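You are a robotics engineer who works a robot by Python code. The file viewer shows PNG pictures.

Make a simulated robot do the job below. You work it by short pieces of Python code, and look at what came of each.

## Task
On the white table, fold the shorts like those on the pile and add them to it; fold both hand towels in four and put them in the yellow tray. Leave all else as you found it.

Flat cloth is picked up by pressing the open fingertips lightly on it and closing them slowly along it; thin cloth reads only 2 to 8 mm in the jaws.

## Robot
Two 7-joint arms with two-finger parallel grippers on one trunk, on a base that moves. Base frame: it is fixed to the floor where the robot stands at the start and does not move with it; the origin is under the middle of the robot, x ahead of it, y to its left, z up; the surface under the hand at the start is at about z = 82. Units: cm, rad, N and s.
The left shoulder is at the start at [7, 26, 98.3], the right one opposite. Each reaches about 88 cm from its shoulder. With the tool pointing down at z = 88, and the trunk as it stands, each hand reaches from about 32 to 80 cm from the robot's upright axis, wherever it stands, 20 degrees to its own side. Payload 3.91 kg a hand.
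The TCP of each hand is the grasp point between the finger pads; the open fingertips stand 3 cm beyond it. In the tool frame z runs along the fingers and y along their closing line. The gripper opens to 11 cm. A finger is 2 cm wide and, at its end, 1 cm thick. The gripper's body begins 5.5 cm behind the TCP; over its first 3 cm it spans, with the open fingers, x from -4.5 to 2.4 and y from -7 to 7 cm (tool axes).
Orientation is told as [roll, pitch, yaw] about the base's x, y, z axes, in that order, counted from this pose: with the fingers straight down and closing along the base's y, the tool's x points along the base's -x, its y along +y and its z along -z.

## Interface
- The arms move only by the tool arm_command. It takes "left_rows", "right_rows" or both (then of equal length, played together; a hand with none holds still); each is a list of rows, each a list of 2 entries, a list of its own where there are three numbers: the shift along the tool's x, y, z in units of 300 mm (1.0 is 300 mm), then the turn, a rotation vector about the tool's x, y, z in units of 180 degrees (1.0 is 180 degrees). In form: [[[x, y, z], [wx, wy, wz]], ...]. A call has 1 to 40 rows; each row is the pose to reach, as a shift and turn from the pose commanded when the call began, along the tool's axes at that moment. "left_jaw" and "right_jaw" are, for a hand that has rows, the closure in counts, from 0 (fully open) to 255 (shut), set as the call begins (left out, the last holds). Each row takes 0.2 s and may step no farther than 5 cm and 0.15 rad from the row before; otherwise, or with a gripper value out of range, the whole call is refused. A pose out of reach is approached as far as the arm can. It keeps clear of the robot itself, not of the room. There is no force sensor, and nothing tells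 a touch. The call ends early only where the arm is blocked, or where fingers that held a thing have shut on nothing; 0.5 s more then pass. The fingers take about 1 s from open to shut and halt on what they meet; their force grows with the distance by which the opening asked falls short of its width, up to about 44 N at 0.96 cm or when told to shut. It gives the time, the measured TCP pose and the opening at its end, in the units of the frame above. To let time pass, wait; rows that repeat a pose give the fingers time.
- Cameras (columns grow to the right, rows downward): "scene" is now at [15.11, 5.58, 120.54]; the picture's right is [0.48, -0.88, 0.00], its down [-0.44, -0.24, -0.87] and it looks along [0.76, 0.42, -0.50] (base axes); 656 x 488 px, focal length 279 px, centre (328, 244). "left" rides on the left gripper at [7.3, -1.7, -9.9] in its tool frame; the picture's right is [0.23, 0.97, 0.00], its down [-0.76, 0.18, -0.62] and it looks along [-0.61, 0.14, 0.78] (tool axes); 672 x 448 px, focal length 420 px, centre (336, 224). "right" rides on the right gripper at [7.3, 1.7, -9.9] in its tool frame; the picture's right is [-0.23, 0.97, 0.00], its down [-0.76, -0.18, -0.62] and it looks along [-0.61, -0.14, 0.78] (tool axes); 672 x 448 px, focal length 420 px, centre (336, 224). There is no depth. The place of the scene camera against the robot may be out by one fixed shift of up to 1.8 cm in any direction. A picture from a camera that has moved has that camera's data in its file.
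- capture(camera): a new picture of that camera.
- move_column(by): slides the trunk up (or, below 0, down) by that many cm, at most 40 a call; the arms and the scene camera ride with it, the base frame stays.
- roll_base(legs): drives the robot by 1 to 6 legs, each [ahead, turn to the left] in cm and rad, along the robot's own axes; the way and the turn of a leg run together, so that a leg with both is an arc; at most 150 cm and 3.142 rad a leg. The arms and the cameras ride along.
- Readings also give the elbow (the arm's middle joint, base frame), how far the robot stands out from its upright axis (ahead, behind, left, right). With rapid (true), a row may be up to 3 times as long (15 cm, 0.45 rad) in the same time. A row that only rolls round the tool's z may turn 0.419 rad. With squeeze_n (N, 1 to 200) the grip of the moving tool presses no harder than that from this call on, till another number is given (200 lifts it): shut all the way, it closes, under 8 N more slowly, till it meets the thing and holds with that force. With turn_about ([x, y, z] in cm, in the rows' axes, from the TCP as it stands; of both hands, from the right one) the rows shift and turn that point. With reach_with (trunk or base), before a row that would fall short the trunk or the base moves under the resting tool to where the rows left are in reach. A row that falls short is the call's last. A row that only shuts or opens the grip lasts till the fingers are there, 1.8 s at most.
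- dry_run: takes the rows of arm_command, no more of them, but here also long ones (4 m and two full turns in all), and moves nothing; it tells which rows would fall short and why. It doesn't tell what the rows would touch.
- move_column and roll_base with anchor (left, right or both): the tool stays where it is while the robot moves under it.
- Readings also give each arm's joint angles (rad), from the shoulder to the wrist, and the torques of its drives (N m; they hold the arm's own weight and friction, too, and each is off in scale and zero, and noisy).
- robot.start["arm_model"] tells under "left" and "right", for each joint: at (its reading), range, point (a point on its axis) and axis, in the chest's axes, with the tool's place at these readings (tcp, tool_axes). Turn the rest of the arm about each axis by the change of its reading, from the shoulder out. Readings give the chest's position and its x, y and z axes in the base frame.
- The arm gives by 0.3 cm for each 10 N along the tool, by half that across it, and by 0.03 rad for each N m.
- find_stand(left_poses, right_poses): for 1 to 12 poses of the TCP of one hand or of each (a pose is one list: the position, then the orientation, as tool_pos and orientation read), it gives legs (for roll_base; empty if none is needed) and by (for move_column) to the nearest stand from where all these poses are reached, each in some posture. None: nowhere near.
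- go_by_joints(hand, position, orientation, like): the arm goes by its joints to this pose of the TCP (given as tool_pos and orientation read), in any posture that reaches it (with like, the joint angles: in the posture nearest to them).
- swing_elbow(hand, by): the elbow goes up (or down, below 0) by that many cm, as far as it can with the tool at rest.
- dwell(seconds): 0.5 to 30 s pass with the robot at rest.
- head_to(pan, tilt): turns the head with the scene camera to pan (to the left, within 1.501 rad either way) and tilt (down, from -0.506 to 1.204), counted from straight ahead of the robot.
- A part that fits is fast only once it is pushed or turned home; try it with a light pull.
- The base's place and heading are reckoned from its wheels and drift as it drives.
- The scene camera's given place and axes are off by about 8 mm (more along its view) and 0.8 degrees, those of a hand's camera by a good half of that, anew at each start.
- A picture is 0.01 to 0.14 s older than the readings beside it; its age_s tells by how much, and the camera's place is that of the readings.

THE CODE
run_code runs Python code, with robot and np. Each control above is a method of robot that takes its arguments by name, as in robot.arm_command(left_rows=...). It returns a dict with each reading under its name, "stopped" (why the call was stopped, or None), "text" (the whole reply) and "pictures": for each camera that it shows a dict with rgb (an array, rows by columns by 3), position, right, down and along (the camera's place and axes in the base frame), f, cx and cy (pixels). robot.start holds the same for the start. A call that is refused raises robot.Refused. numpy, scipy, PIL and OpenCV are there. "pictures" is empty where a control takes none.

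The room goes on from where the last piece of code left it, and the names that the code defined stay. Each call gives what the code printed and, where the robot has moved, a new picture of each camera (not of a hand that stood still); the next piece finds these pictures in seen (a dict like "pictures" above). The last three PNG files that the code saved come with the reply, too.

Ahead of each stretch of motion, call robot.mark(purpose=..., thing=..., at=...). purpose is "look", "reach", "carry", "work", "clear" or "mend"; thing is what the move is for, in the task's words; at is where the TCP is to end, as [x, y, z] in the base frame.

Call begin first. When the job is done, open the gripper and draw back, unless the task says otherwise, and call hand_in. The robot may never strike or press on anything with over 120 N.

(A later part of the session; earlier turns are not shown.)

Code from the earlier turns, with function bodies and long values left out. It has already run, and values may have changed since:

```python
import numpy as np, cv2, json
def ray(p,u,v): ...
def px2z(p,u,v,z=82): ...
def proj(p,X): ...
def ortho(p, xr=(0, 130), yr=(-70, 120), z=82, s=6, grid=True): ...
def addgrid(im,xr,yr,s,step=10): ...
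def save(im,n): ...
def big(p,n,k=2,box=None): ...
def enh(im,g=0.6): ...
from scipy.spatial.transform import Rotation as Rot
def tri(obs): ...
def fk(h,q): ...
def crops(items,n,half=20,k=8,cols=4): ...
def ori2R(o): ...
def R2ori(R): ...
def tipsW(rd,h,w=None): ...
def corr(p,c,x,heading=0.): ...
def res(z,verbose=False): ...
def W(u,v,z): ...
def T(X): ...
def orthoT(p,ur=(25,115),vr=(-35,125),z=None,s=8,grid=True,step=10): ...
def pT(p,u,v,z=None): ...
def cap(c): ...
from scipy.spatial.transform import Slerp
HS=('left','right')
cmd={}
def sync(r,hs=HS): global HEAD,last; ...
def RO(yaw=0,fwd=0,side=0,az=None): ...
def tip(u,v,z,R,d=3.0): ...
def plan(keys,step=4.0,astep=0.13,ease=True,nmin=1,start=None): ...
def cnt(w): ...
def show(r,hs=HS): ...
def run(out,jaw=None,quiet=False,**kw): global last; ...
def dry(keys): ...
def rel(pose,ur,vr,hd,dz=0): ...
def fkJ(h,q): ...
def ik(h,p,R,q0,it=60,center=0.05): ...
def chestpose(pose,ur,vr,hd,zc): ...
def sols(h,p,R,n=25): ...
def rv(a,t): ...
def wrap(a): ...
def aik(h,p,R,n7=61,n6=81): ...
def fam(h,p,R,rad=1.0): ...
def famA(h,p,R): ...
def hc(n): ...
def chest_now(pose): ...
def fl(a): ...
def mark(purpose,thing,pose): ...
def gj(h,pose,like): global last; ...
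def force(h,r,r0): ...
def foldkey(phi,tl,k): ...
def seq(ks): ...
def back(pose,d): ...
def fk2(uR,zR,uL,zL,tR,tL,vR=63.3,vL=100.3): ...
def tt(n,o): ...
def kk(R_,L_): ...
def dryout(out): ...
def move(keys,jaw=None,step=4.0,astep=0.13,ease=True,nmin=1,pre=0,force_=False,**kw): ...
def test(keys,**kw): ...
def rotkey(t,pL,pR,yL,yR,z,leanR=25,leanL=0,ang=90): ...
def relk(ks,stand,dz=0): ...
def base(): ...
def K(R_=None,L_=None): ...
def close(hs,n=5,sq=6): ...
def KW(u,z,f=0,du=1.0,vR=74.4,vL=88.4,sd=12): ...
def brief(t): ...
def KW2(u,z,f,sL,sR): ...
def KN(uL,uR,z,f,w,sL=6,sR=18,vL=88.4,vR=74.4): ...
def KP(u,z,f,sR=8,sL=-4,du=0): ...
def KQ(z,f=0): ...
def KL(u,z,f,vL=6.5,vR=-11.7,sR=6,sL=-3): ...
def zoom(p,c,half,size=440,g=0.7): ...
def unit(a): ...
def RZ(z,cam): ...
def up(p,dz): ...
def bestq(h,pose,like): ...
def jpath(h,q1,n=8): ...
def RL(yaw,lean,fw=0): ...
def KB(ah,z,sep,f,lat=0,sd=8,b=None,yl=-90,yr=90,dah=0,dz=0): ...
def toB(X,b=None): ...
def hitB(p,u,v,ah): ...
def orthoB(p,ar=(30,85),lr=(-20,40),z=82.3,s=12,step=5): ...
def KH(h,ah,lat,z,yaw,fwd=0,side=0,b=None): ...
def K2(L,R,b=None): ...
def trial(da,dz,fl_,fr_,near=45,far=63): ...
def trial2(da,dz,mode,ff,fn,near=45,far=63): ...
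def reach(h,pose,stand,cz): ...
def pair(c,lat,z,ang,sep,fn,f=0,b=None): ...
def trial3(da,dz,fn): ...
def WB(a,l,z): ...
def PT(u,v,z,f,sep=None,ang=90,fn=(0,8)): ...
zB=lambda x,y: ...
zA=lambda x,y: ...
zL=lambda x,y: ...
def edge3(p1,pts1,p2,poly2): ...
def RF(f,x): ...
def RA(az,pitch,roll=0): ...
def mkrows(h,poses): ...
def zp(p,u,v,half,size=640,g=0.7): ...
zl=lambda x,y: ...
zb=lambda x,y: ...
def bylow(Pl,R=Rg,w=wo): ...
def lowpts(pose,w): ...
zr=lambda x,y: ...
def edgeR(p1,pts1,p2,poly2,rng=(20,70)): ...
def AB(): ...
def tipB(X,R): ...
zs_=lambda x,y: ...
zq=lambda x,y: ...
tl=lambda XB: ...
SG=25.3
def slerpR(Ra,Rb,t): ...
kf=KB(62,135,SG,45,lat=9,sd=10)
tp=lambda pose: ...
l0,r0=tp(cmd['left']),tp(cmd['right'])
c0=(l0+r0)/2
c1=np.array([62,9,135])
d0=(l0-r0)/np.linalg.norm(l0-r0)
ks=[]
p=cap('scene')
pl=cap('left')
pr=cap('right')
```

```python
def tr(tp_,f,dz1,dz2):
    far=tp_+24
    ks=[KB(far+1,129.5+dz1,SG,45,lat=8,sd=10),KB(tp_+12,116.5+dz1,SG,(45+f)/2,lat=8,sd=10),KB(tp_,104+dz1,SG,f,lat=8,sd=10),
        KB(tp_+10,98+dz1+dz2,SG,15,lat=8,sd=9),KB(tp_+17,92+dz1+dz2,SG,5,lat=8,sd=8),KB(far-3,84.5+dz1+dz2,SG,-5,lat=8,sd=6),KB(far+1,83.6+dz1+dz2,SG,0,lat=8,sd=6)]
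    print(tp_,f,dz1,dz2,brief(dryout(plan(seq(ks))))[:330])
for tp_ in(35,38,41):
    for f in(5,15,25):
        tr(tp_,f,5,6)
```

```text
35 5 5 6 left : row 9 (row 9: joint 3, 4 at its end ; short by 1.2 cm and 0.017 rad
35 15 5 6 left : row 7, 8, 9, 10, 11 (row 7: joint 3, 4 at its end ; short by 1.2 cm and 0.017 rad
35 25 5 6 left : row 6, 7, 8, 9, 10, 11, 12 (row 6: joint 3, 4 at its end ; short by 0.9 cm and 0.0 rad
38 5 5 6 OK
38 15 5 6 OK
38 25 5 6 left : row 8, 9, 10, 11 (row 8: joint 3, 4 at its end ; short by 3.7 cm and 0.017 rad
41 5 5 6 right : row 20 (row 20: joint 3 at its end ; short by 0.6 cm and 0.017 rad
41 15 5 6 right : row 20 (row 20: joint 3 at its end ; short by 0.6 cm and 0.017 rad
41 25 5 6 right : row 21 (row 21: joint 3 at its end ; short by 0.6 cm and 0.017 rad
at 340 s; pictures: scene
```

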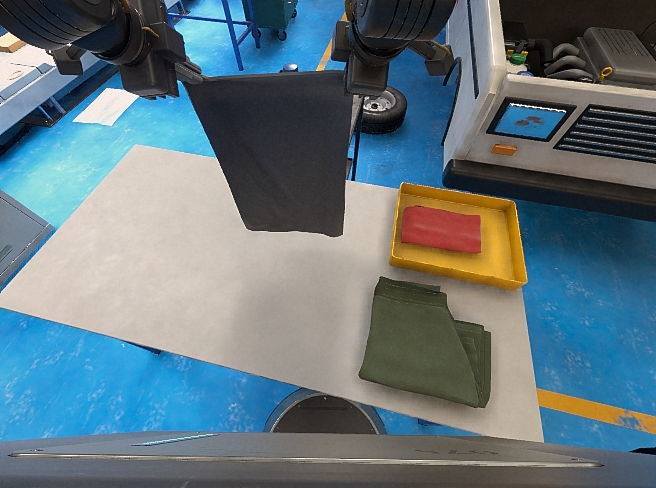

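```python
ks=[KB(60,128.3,SG,43,lat=8.2,sd=10),KB(50,116.8,SG,29,lat=8,sd=10),KB(38.5,104.2,SG,13,lat=8,sd=10)]
mark('work','grey hand towel',ks[-1]['right'])
r=robot.move_column(by=-5);sync(r)
r=move(seq(ks),step=[2,3,3],squeeze_n=18)
p=cap('scene');pl=cap('left');pr=cap('right')
big(p,'s.png');save(orthoB(p,(25,80),(-20,40)),'o.png')
save(np.hstack([orthoB(pl,(30,70),(-15,35),s=12),orthoB(pr,(30,70),(-15,35),s=12)]),'h.png')
```

```text
t=345.4 stop=None chest z=137.47
 left: tip [ 44.49  43.   104.26] err [-0.08  0.06  0.06] rerr 0.3 w=0.31 q=[1.798, 0.623, -2.162, 2.489, -0.988, -0.49, 1.709] tq=[16.05, 0.38, 3.66, 1.1, -0.46, -0.05, 0.09]
 right: tip [ 50.34  18.27 104.06] err [ 0.23  0.02 -0.14] rerr 0.5 w=0.31 q=[1.726, 0.108, -1.977, 2.3, -1.154, -0.426, 2.124] tq=[17.73, 1.49, 4.53, 2.75, -0.57, 0.08, -0.07]
at 346 s; pictures: scene, right, left, s.png, o.png, h.png
```

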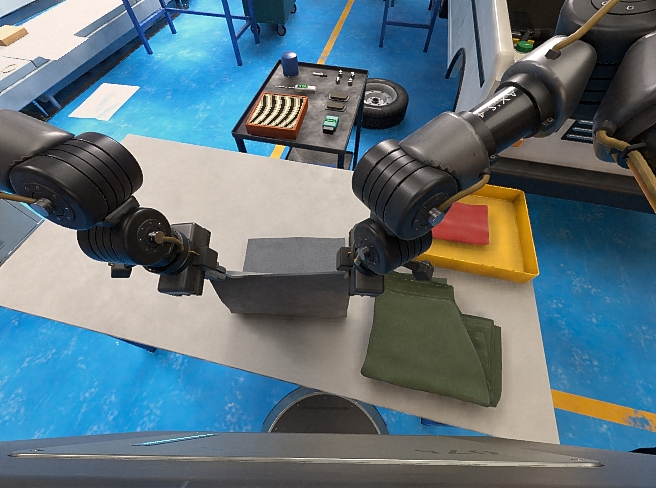

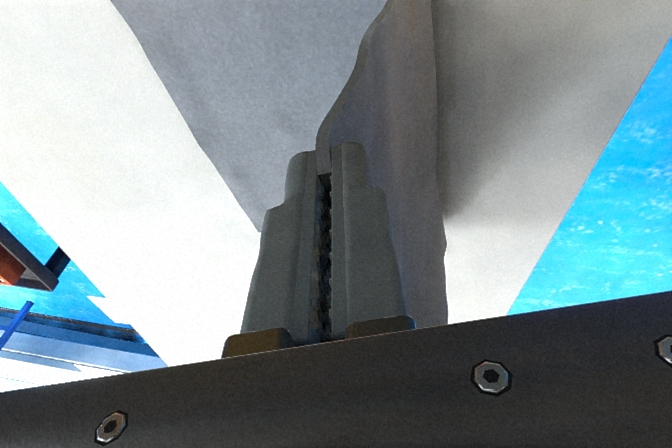

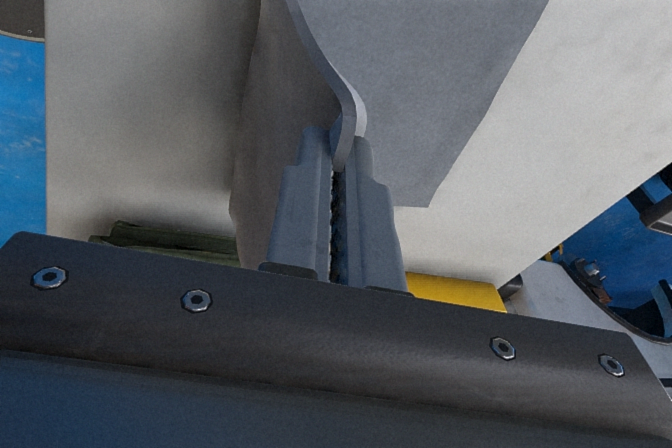

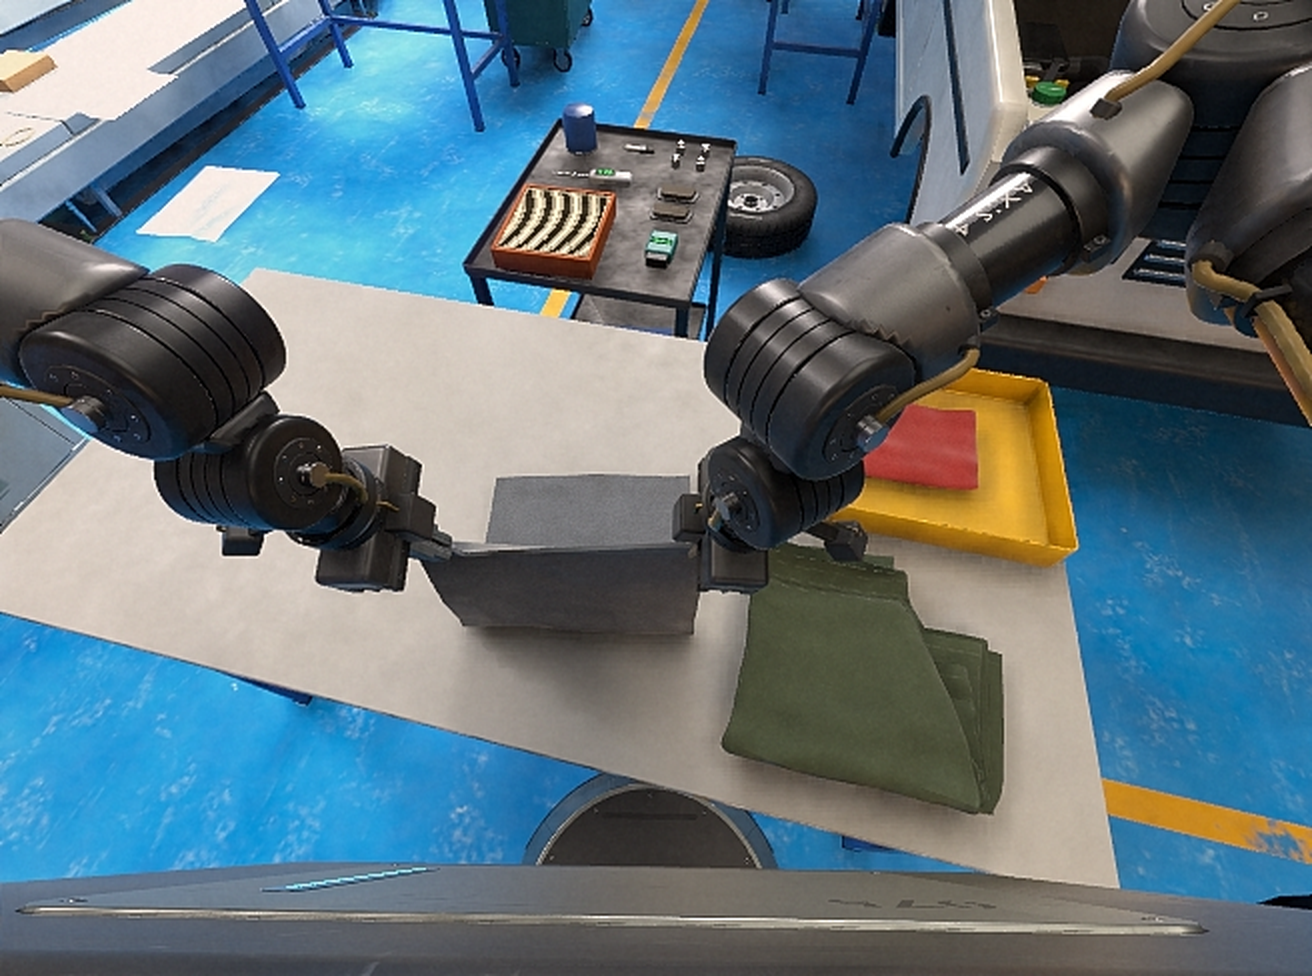

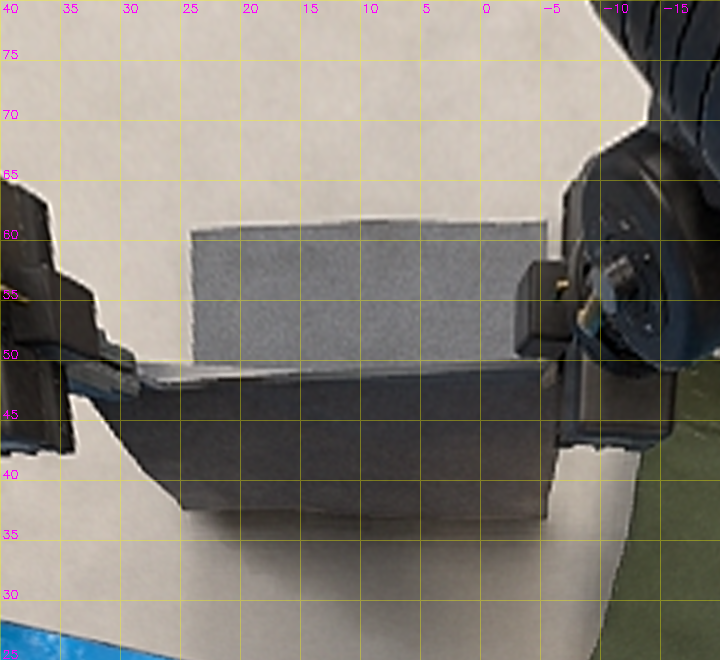

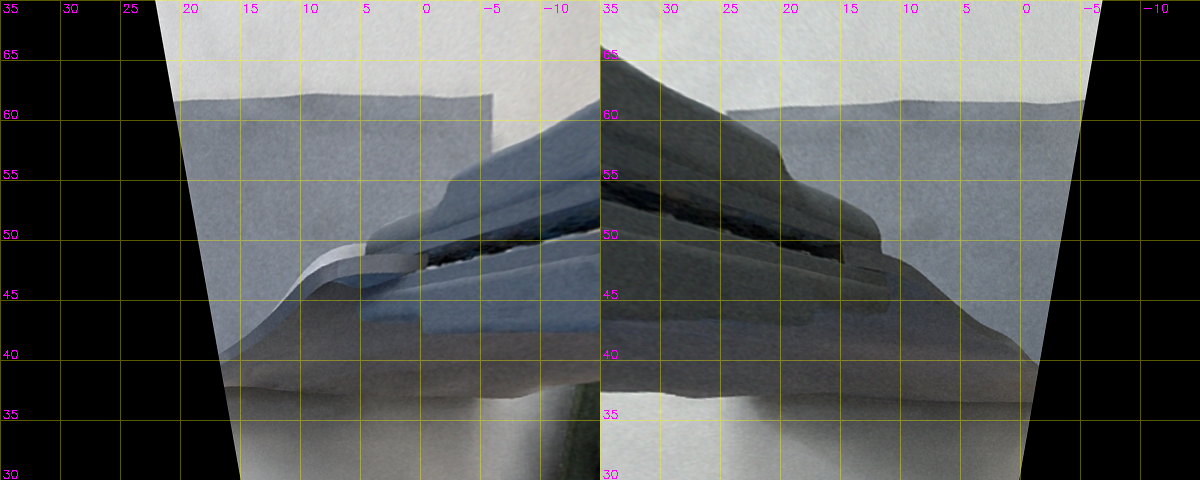

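```python
ks=[KB(37.9,102.3,SG,11,lat=8,sd=10,dah=-1.3,dz=-1.0),KB(39.5,99,SG,11,lat=8,sd=10,dah=-1.1,dz=-0.6),KB(47,97.5,SG,11,lat=8.1,sd=9,dah=-0.8),KB(52,96.5,SG,8,lat=8.2,sd=8,dah=-0.8)]
mark('work','grey hand towel',ks[-1]['right'])
r=move(seq(ks),step=[1.5,2,3,3],squeeze_n=18)
r=robot.move_column(by=-6);sync(r)
p=cap('scene');pl=cap('left');pr=cap('right')
save(orthoB(p,(25,80),(-20,40),z=82.7),'o.png')
save(np.hstack([orthoB(pl,(33,67),(0,32),s=18,z=82.5),orthoB(pr,(33,67),(-14,18),s=18,z=82.5)]),'h.png')
```

```text
t=348.3 stop=None chest z=137.48
 left: tip [57.25 46.15 96.47] err [-0.15  0.17 -0.03] rerr 0.5 w=0.31 q=[1.614, 0.565, -2.119, 1.836, -0.867, -0.175, 1.215] tq=[19.15, 2.0, 4.76, -0.39, -0.39, -0.33, 0.19]
 right: tip [63.78 21.54 96.4 ] err [ 0.07  0.05 -0.1 ] rerr 0.2 w=0.31 q=[1.559, 0.164, -2.012, 1.628, -0.972, -0.161, 1.442] tq=[21.24, 1.28, 5.73, 1.37, -0.58, -0.25, -0.09]
at 350 s; pictures: scene, right, left, o.png, h.png
```

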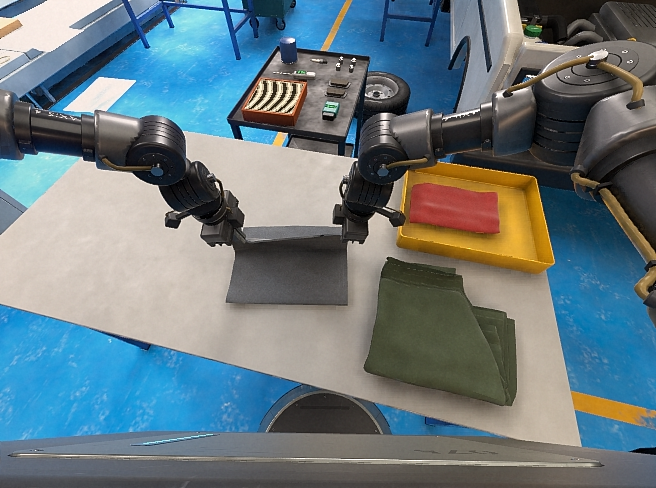

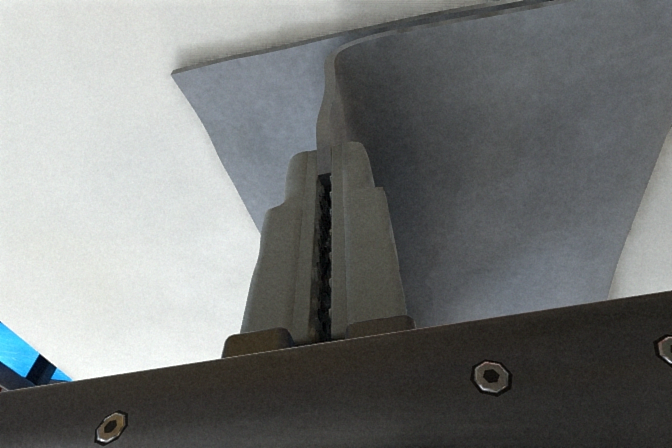

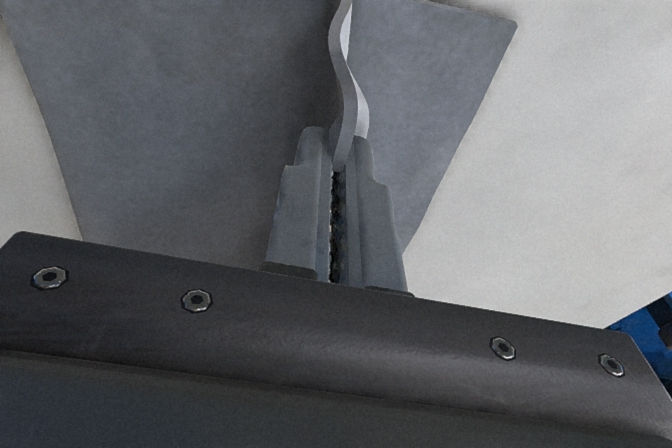

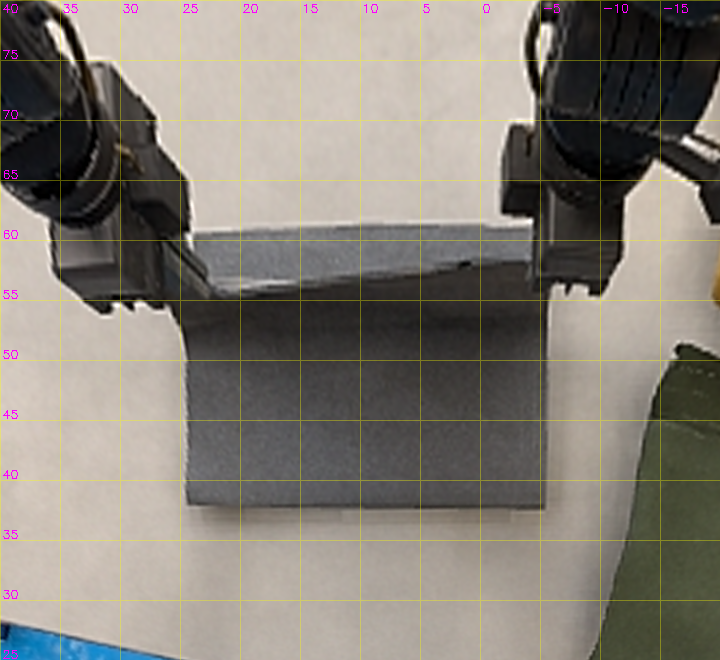

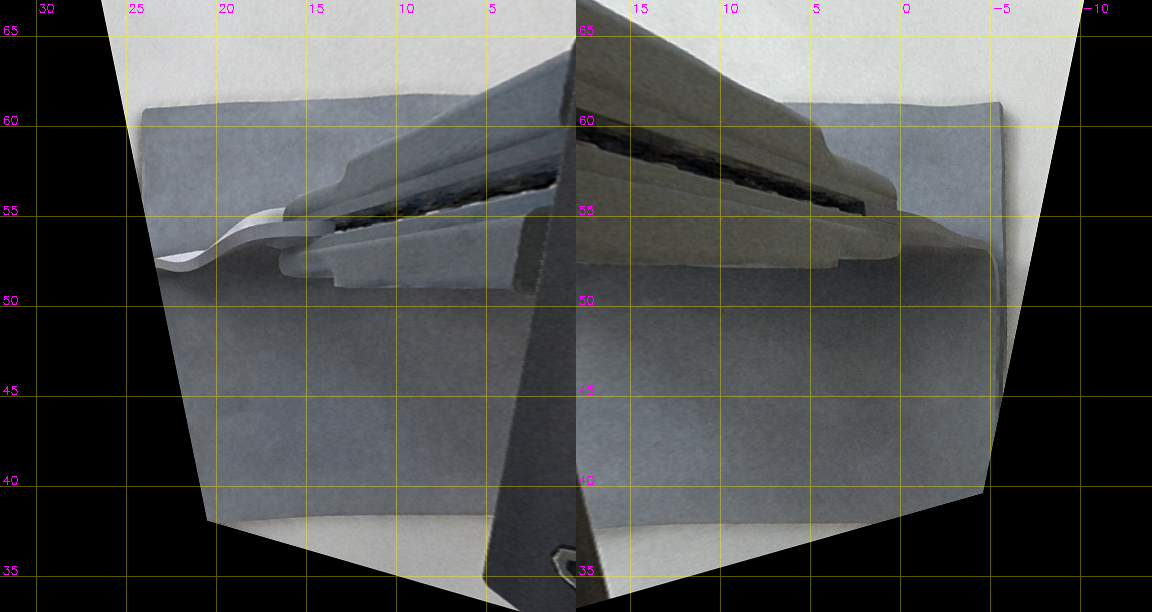

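```python
k1=[KB(55.5,88,SG,0,lat=8.3,sd=7,dah=-0.7),KB(58.0,85.2,SG,-12,lat=8.3,sd=6,dah=-0.6)]
ks=[KB(59.0,84.1,SG,-10,lat=8.3,sd=6,dah=-0.6),KB(62.3,83.75,SG+1.0,-3,lat=8.6,sd=5,dah=-0.6)]
k2=[K2((62.5,21.5,87.5,-98,0,-5),(61.5,-4.5,88,98,0,5)),K2((61,18.5,90,-120,0,-4),(52,-2.5,90.5,122,6,4)),K2((59.5,13.5,90,-153,0,-2),(44.5,3,90.5,155,8,2)),pair(49.7,9.4,88.5,0,17,(0,8))]
print(brief(dryout(plan(seq(k1+ks+k2)))))
mark('work','grey hand towel',ks[-1]['right'])
r=move(seq(k1),step=2.5,squeeze_n=18)
r=move(seq(ks),jaw={'left':2.4,'right':2.4},step=1.2,squeeze_n=200)
p=cap('scene');pl=cap('left');pr=cap('right')
save(orthoB(p,(25,80),(-20,40),z=82.7),'o.png')
save(np.hstack([orthoB(pl,(40,70),(0,32),s=18,z=82.6),orthoB(pr,(40,70),(-14,18),s=18,z=82.6)]),'h.png')
```

```text
OK
t=351.5 stop=None chest z=131.48
 left: tip [63.29 47.49 85.15] err [-0.04  0.06 -0.05] rerr 0.5 w=0.31 q=[1.487, 0.211, -2.246, 0.988, -0.988, 0.517, 0.887] tq=[23.17, 1.25, 2.99, -2.84, -0.42, -0.1, 0.21]
 right: tip [69.37 22.98 85.07] err [-0.07  0.12 -0.13] rerr 0.2 w=0.31 q=[1.401, -0.206, -2.307, 0.576, -1.04, 0.691, 0.962] tq=[22.81, 0.69, 2.08, -1.65, -0.27, -0.07, -0.03]
t=353.0 stop=None chest z=131.51
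 left: tip [67.35 49.3  83.64] err [ 0.01  0.14 -0.1 ] rerr 0.5 w=2.38 q=[1.438, 0.215, -2.182, 0.899, -0.953, 0.368, 0.817] tq=[23.39, 0.57, 3.94, -2.56, 0.11, 0.01, 0.19]
 right: tip [73.65 23.69 83.57] err [-0.02  0.06 -0.18] rerr 0.3 w=2.38 q=[1.358, -0.239, -2.367, 0.459, -0.935, 0.625, 0.967] tq=[22.98, -1.26, 2.24, -1.68, 0.04, -0.09, -0.08]
at 353 s; pictures: scene, right, left, o.png, h.png
```

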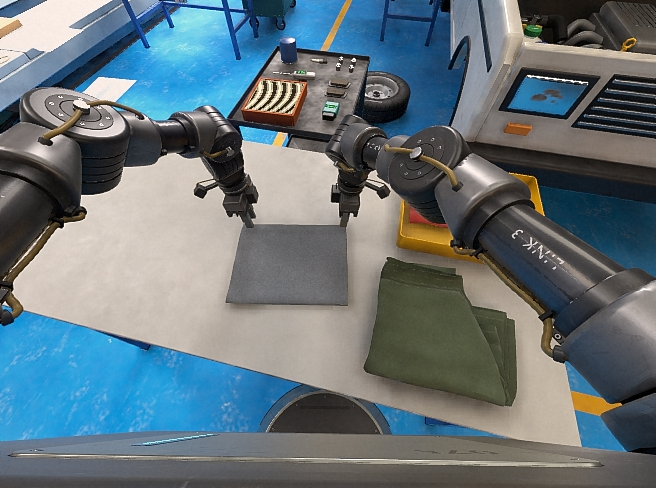

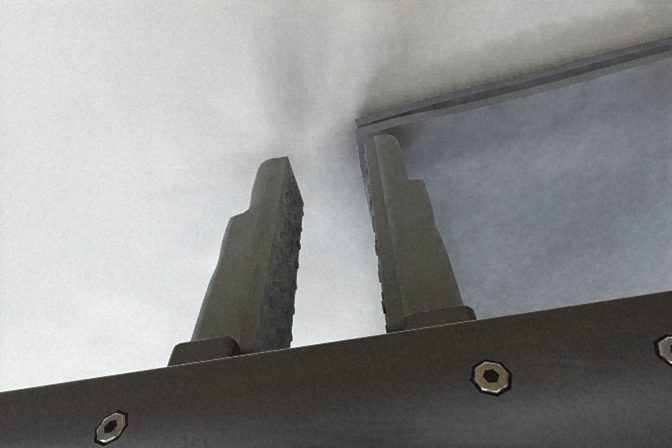

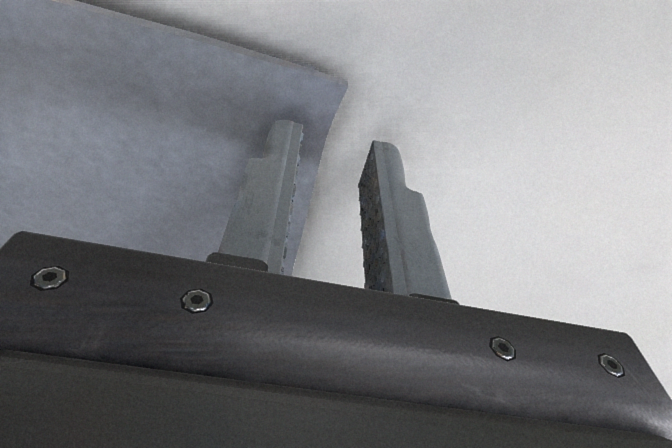

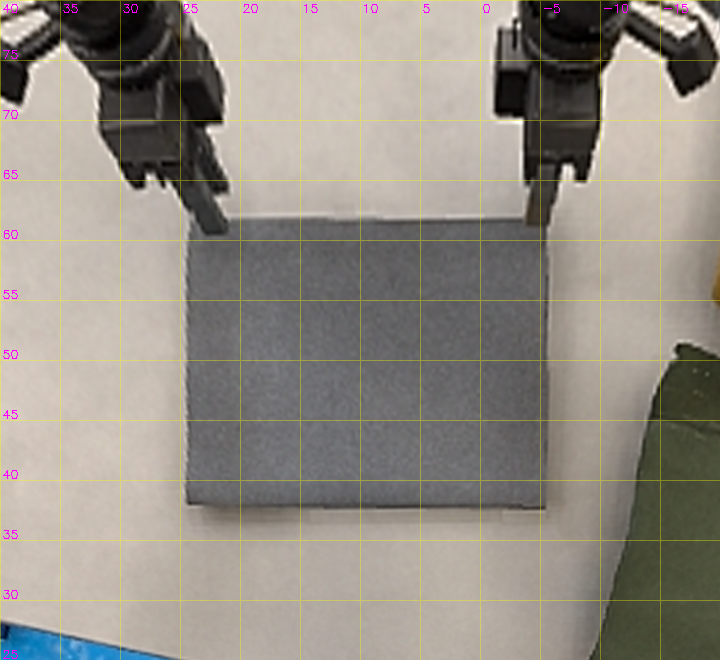

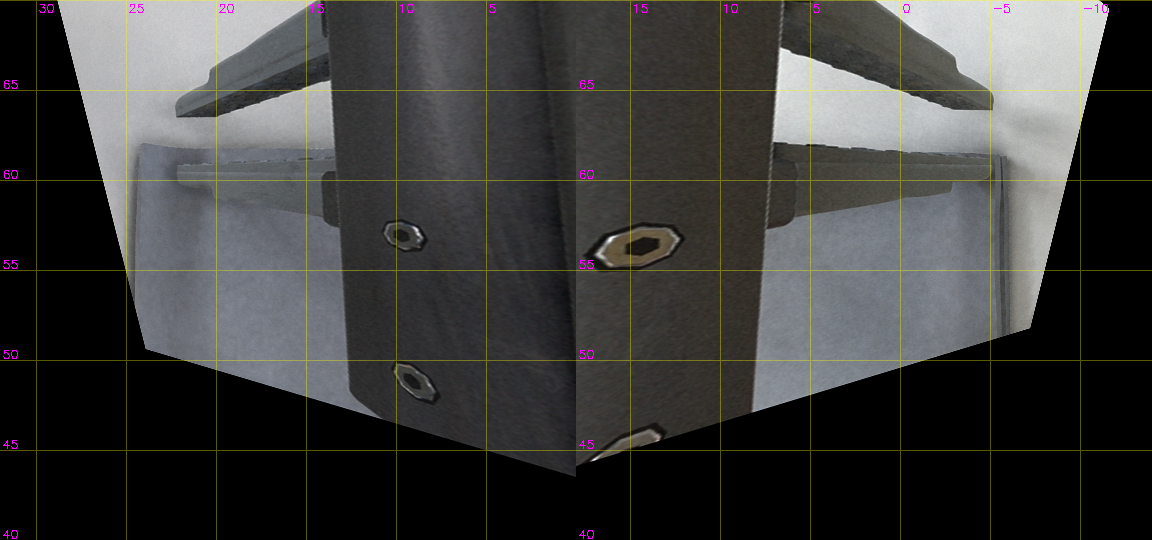

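```python
S2=17.4
k=pair(49.7,9.45,82.6,0,S2,(0,8));k['right']=up(k['right'],0.1)
k2=[K2((62.5,21.5,87.5,-98,0,-5),(61.5,-4.5,88,98,0,5)),K2((61,18.5,90,-120,0,-4),(52,-2.5,90.5,122,6,4)),K2((59.5,13.5,89.5,-153,0,-2),(44.5,3,90,155,8,2)),{h:up(k[h],3.2) for h in k},{h:up(k[h],1.0) for h in k},k]
ks=[pair(49.7,9.4,87,0,S2,(0,8)),pair(50.5,9,94,0,S2,(0,8),2),pair(52,7,99,20,S2,(0,8),6),pair(55,3,102.5,55,S2,(0,8),14),pair(60,-3,104,94,S2,(0,8),27)]
print(brief(dryout(plan(seq(k2+ks)))))
mark('reach','grey hand towel',k['right'])
r=move(seq(k2),jaw={'left':5.5,'right':5.5},step=[3.5,3.5,3.5,3.5,2,0.6],squeeze_n=200)
pl=cap('left');pr=cap('right')
save(np.hstack([pl['rgb'],pr['rgb']]),'h.png')
```

```text
OK
t=356.7 stop=None chest z=131.52
 left: tip [66.55 36.43 82.74] err [0.03 0.06 0.14] rerr 0.3 w=5.47 q=[1.433, 0.0, -2.18, 1.014, -0.976, 0.187, -0.452] tq=[20.16, 0.97, 2.95, -1.53, -0.18, -0.24, 0.17]
 right: tip [49.49 32.52 82.74] err [-0.05 -0.06  0.04] rerr 0.4 w=5.47 q=[1.339, -0.314, -2.039, 1.388, -1.162, -0.284, 0.145] tq=[15.34, -2.86, 5.3, 2.79, 0.04, -0.06, -0.04]
at 357 s; pictures: scene, right, left, h.png
```

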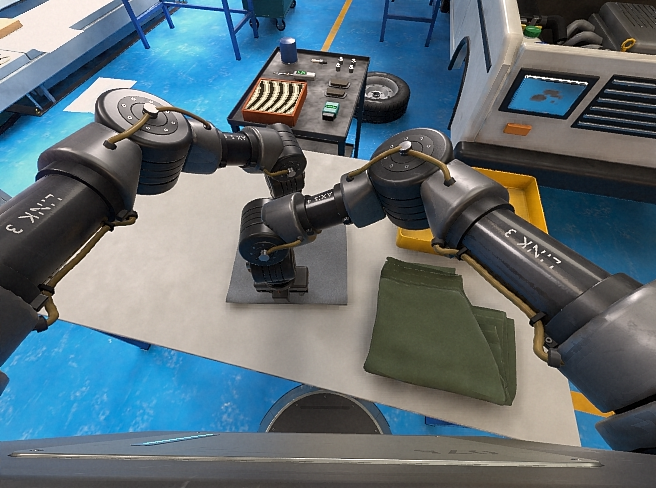

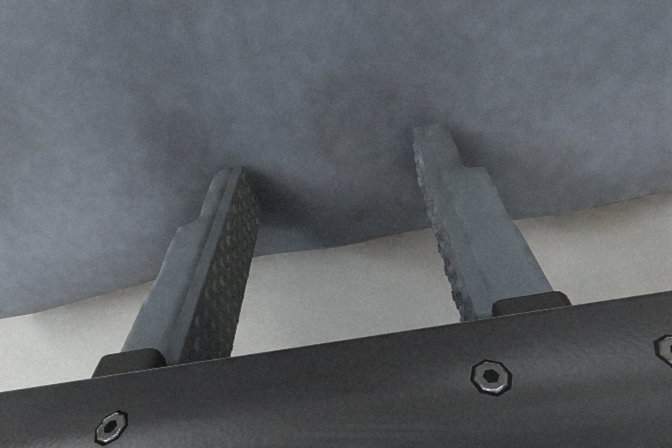

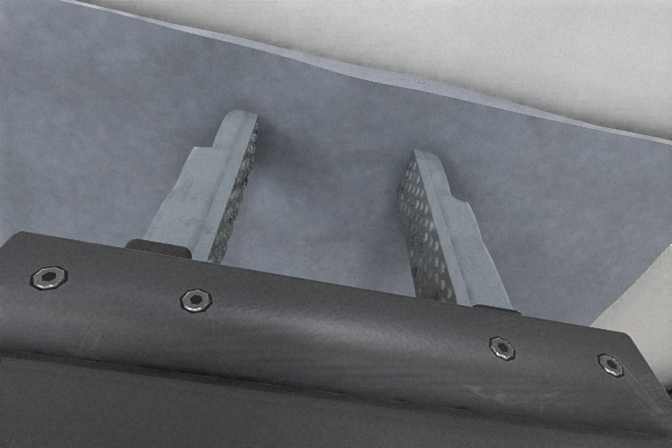

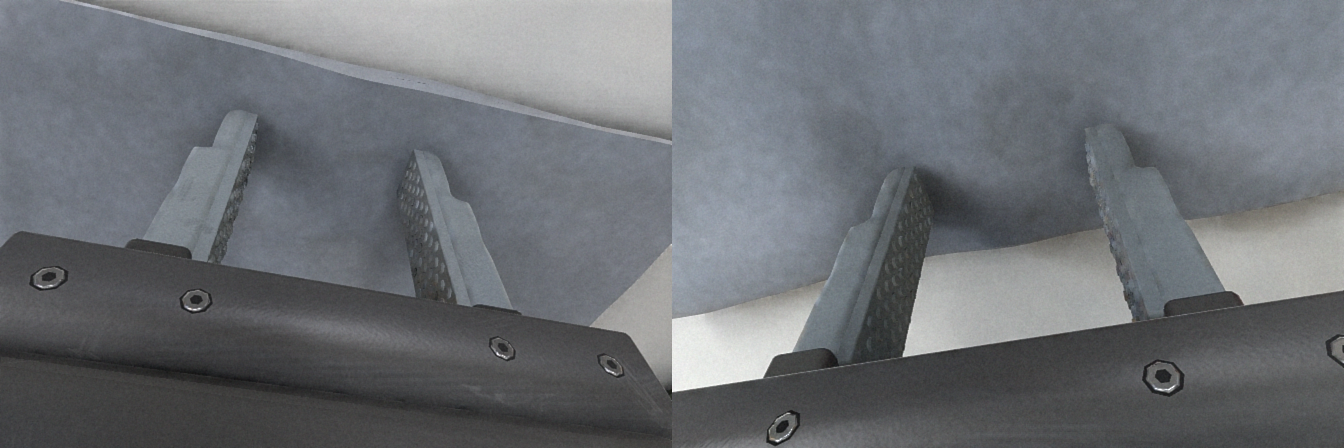

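```python
r=run({'left':[cmd['left']]*8,'right':[up(cmd['right'],-0.1)]*8},jaw={'left':0,'right':0},squeeze_n=7.5)
p=cap('scene');pl=cap('left');pr=cap('right')
save(np.hstack([pl['rgb'],pr['rgb']]),'h.png');save(orthoB(p,(30,70),(-12,30),z=82.7,s=18),'o.png')
```

```text
t=359.5 stop=None chest z=131.5
 left: tip [66.54 36.42 82.74] err [0.02 0.06 0.14] rerr 0.3 w=2.11 q=[1.433, 0.0, -2.18, 1.012, -0.979, 0.188, -0.456] tq=[19.75, 0.55, 2.93, -2.33, 0.03, -0.1, 0.1]
 right: tip [49.44 32.54 82.74] err [-0.1  -0.03  0.14] rerr 0.4 w=2.01 q=[1.339, -0.316, -2.037, 1.386, -1.166, -0.283, 0.147] tq=[15.29, -2.98, 4.71, 2.19, -0.06, -0.09, -0.12]
at 360 s; pictures: scene, right, left, h.png, o.png
```

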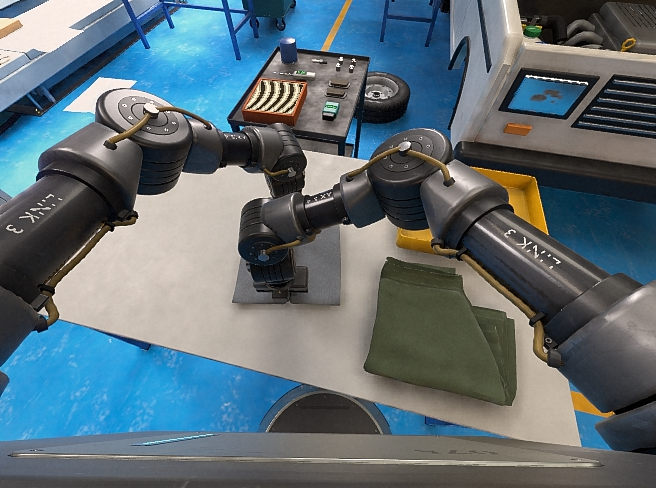

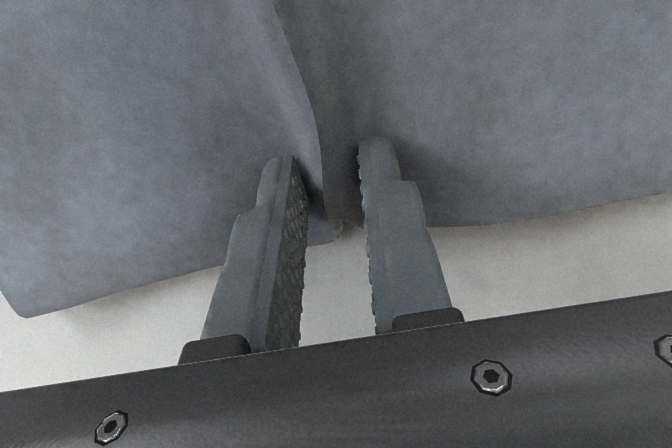

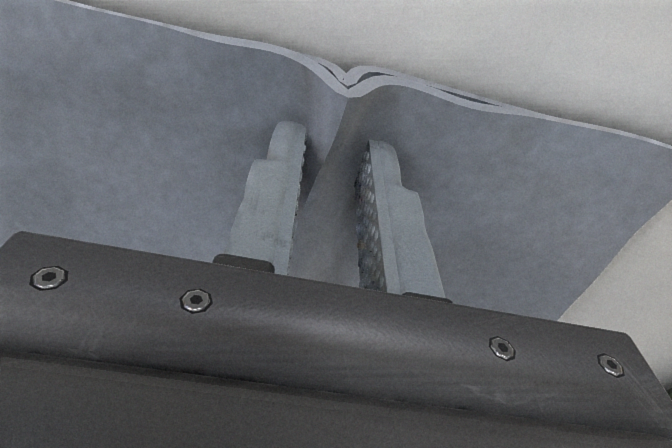

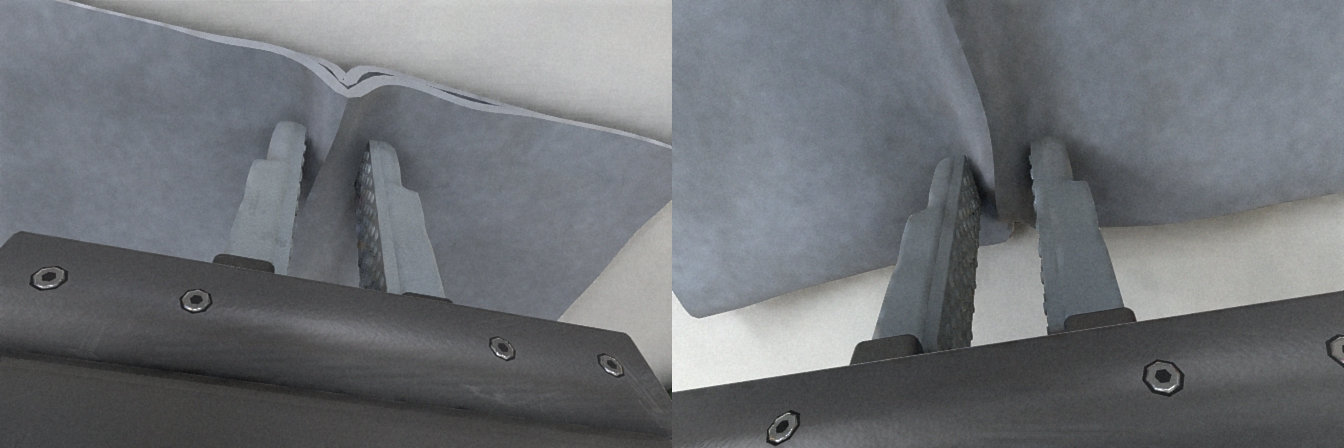

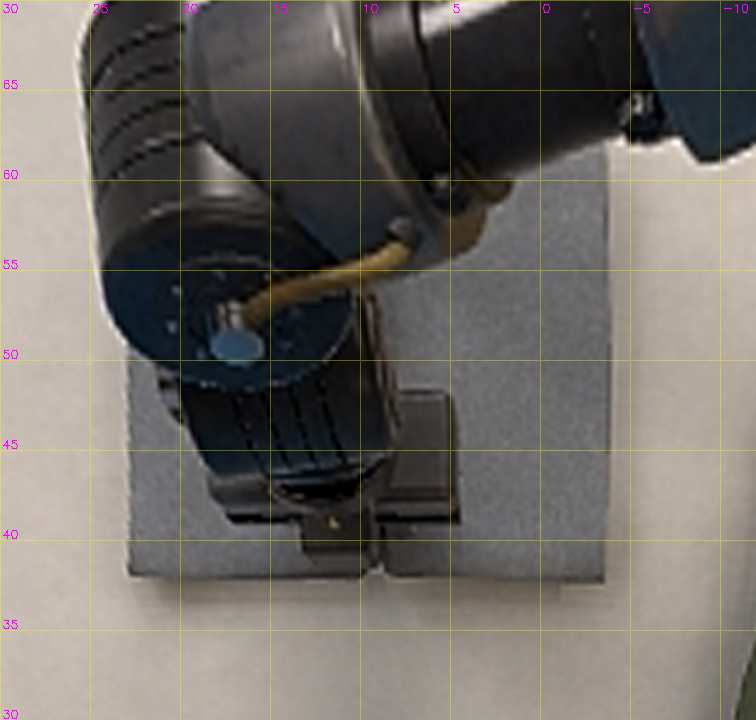

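```python
ks=[pair(49.7,9.4,87,0,S2,(0,8)),pair(50.5,9,94,0,S2,(0,8),2),pair(52,7,99.5,20,S2,(0,8),6),pair(55,3,103.5,55,S2,(0,8),14),pair(62,-2,106,97,S2,(0,8),29)]
print(brief(dryout(plan(seq(ks)))))
r=close(HS,n=1,sq=22)
mark('work','grey hand towel',ks[-1]['right'])
r=move(seq(ks),step=[2,3,3,3,3],astep=0.11)
p=cap('scene');big(p,'s.png')
```

```text
OK
t=360.4 stop=None chest z=131.5
 left: tip [66.52 36.47 82.77] err [0.01 0.09 0.17] rerr 0.5 w=1.29 q=[1.433, -0.003, -2.18, 1.007, -0.983, 0.194, -0.456] tq=[19.33, -0.41, 2.77, -2.11, 0.02, -0.09, 0.04]
 right: tip [49.45 32.57 82.73] err [-0.11 -0.01  0.13] rerr 0.4 w=0.92 q=[1.337, -0.316, -2.037, 1.388, -1.166, -0.288, 0.15] tq=[15.19, -2.64, 4.51, 2.74, 0.02, 0.09, -0.06]
t=365.7 stop=None chest z=131.47
 left: tip [ 69.67  34.15 105.75] err [ 0.17 -0.04 -0.24] rerr 0.7 w=0.92 q=[1.824, 0.129, -1.932, 1.689, -1.216, -0.29, 1.674] tq=[20.97, 2.35, 5.7, -2.97, -0.28, -0.41, 0.19]
 right: tip [ 75.41  17.68 105.79] err [ 0.07 -0.12 -0.21] rerr 0.6 w=0.75 q=[1.854, 0.335, -2.018, 1.74, -0.942, -0.243, -1.918] tq=[21.11, 1.29, 6.77, -0.13, 0.25, -0.7, -0.19]
at 367 s; pictures: scene, right, left, s.png
```

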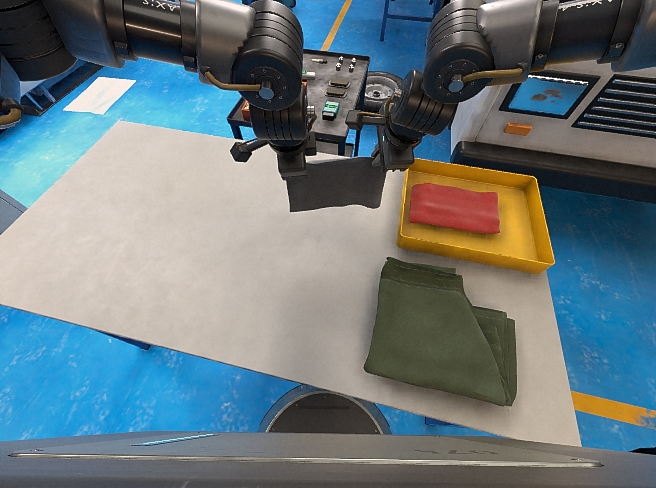

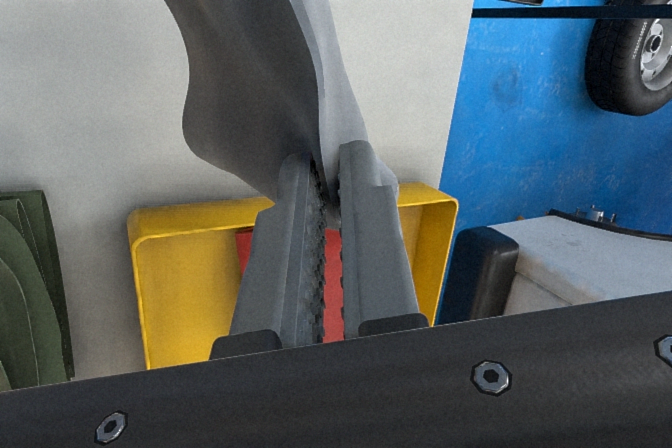

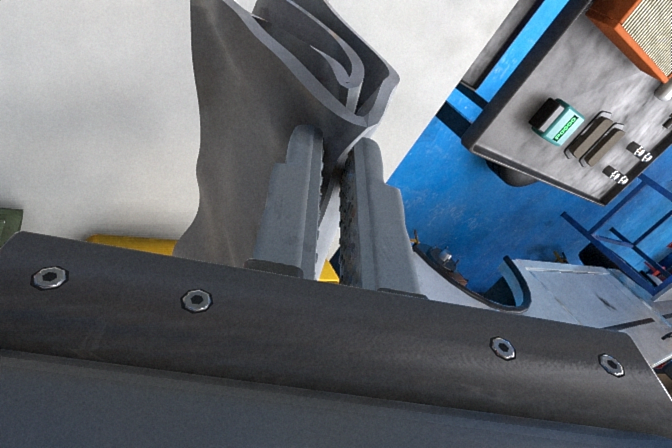

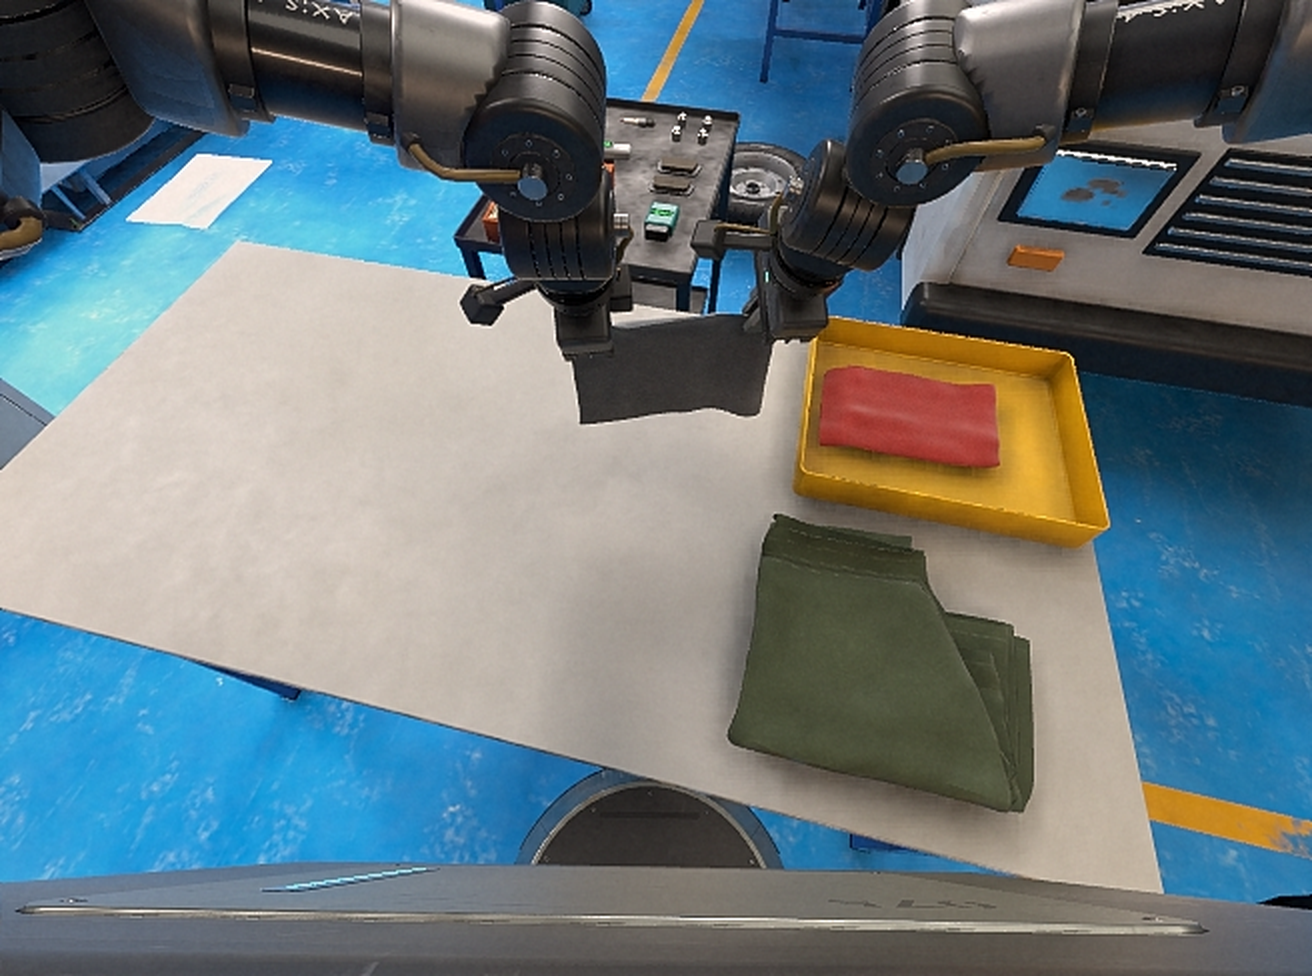

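```python
mark('carry','grey hand towel',PT(81,-8.3,87,30)['right'])
r=robot.roll_base(legs=[[0,float(np.radians(-15-base()[2]))]]);sync(r);print(r['stopped'],base())
p=cap('scene');o1=orthoT(p,(62,105),(-35,12),z=84,s=14,step=5)
r=move(seq([PT(94.3,-8.3,106,58)]),step=3.5)
p=cap('scene');pl=cap('left');pr=cap('right')
save(np.hstack([o1,orthoT(p,(62,105),(-35,12),z=84,s=14,step=5)]),'o.png');big(p,'s.png',4,(250,70,450,250))
```

```text
None [ 11.8  14.5 -15.2]
t=372.4 stop=None chest z=131.19
 left: tip [ 94.28   0.53 106.08] err [-0.02  0.14  0.09] rerr 0.4 w=0.85 q=[1.604, -0.152, -2.129, 0.728, -0.848, -0.52, 1.196] tq=[24.63, 0.56, 2.73, -4.61, 0.53, -0.8, 0.1]
 right: tip [ 94.32 -16.9  106.02] err [0.02 0.13 0.04] rerr 0.5 w=0.71 q=[1.545, 0.119, -2.087, 0.716, -0.227, -0.007, -2.615] tq=[25.9, 1.16, 4.83, -1.7, 1.67, -0.7, -0.07]
at 375 s; pictures: scene, right, left, o.png, s.png
```

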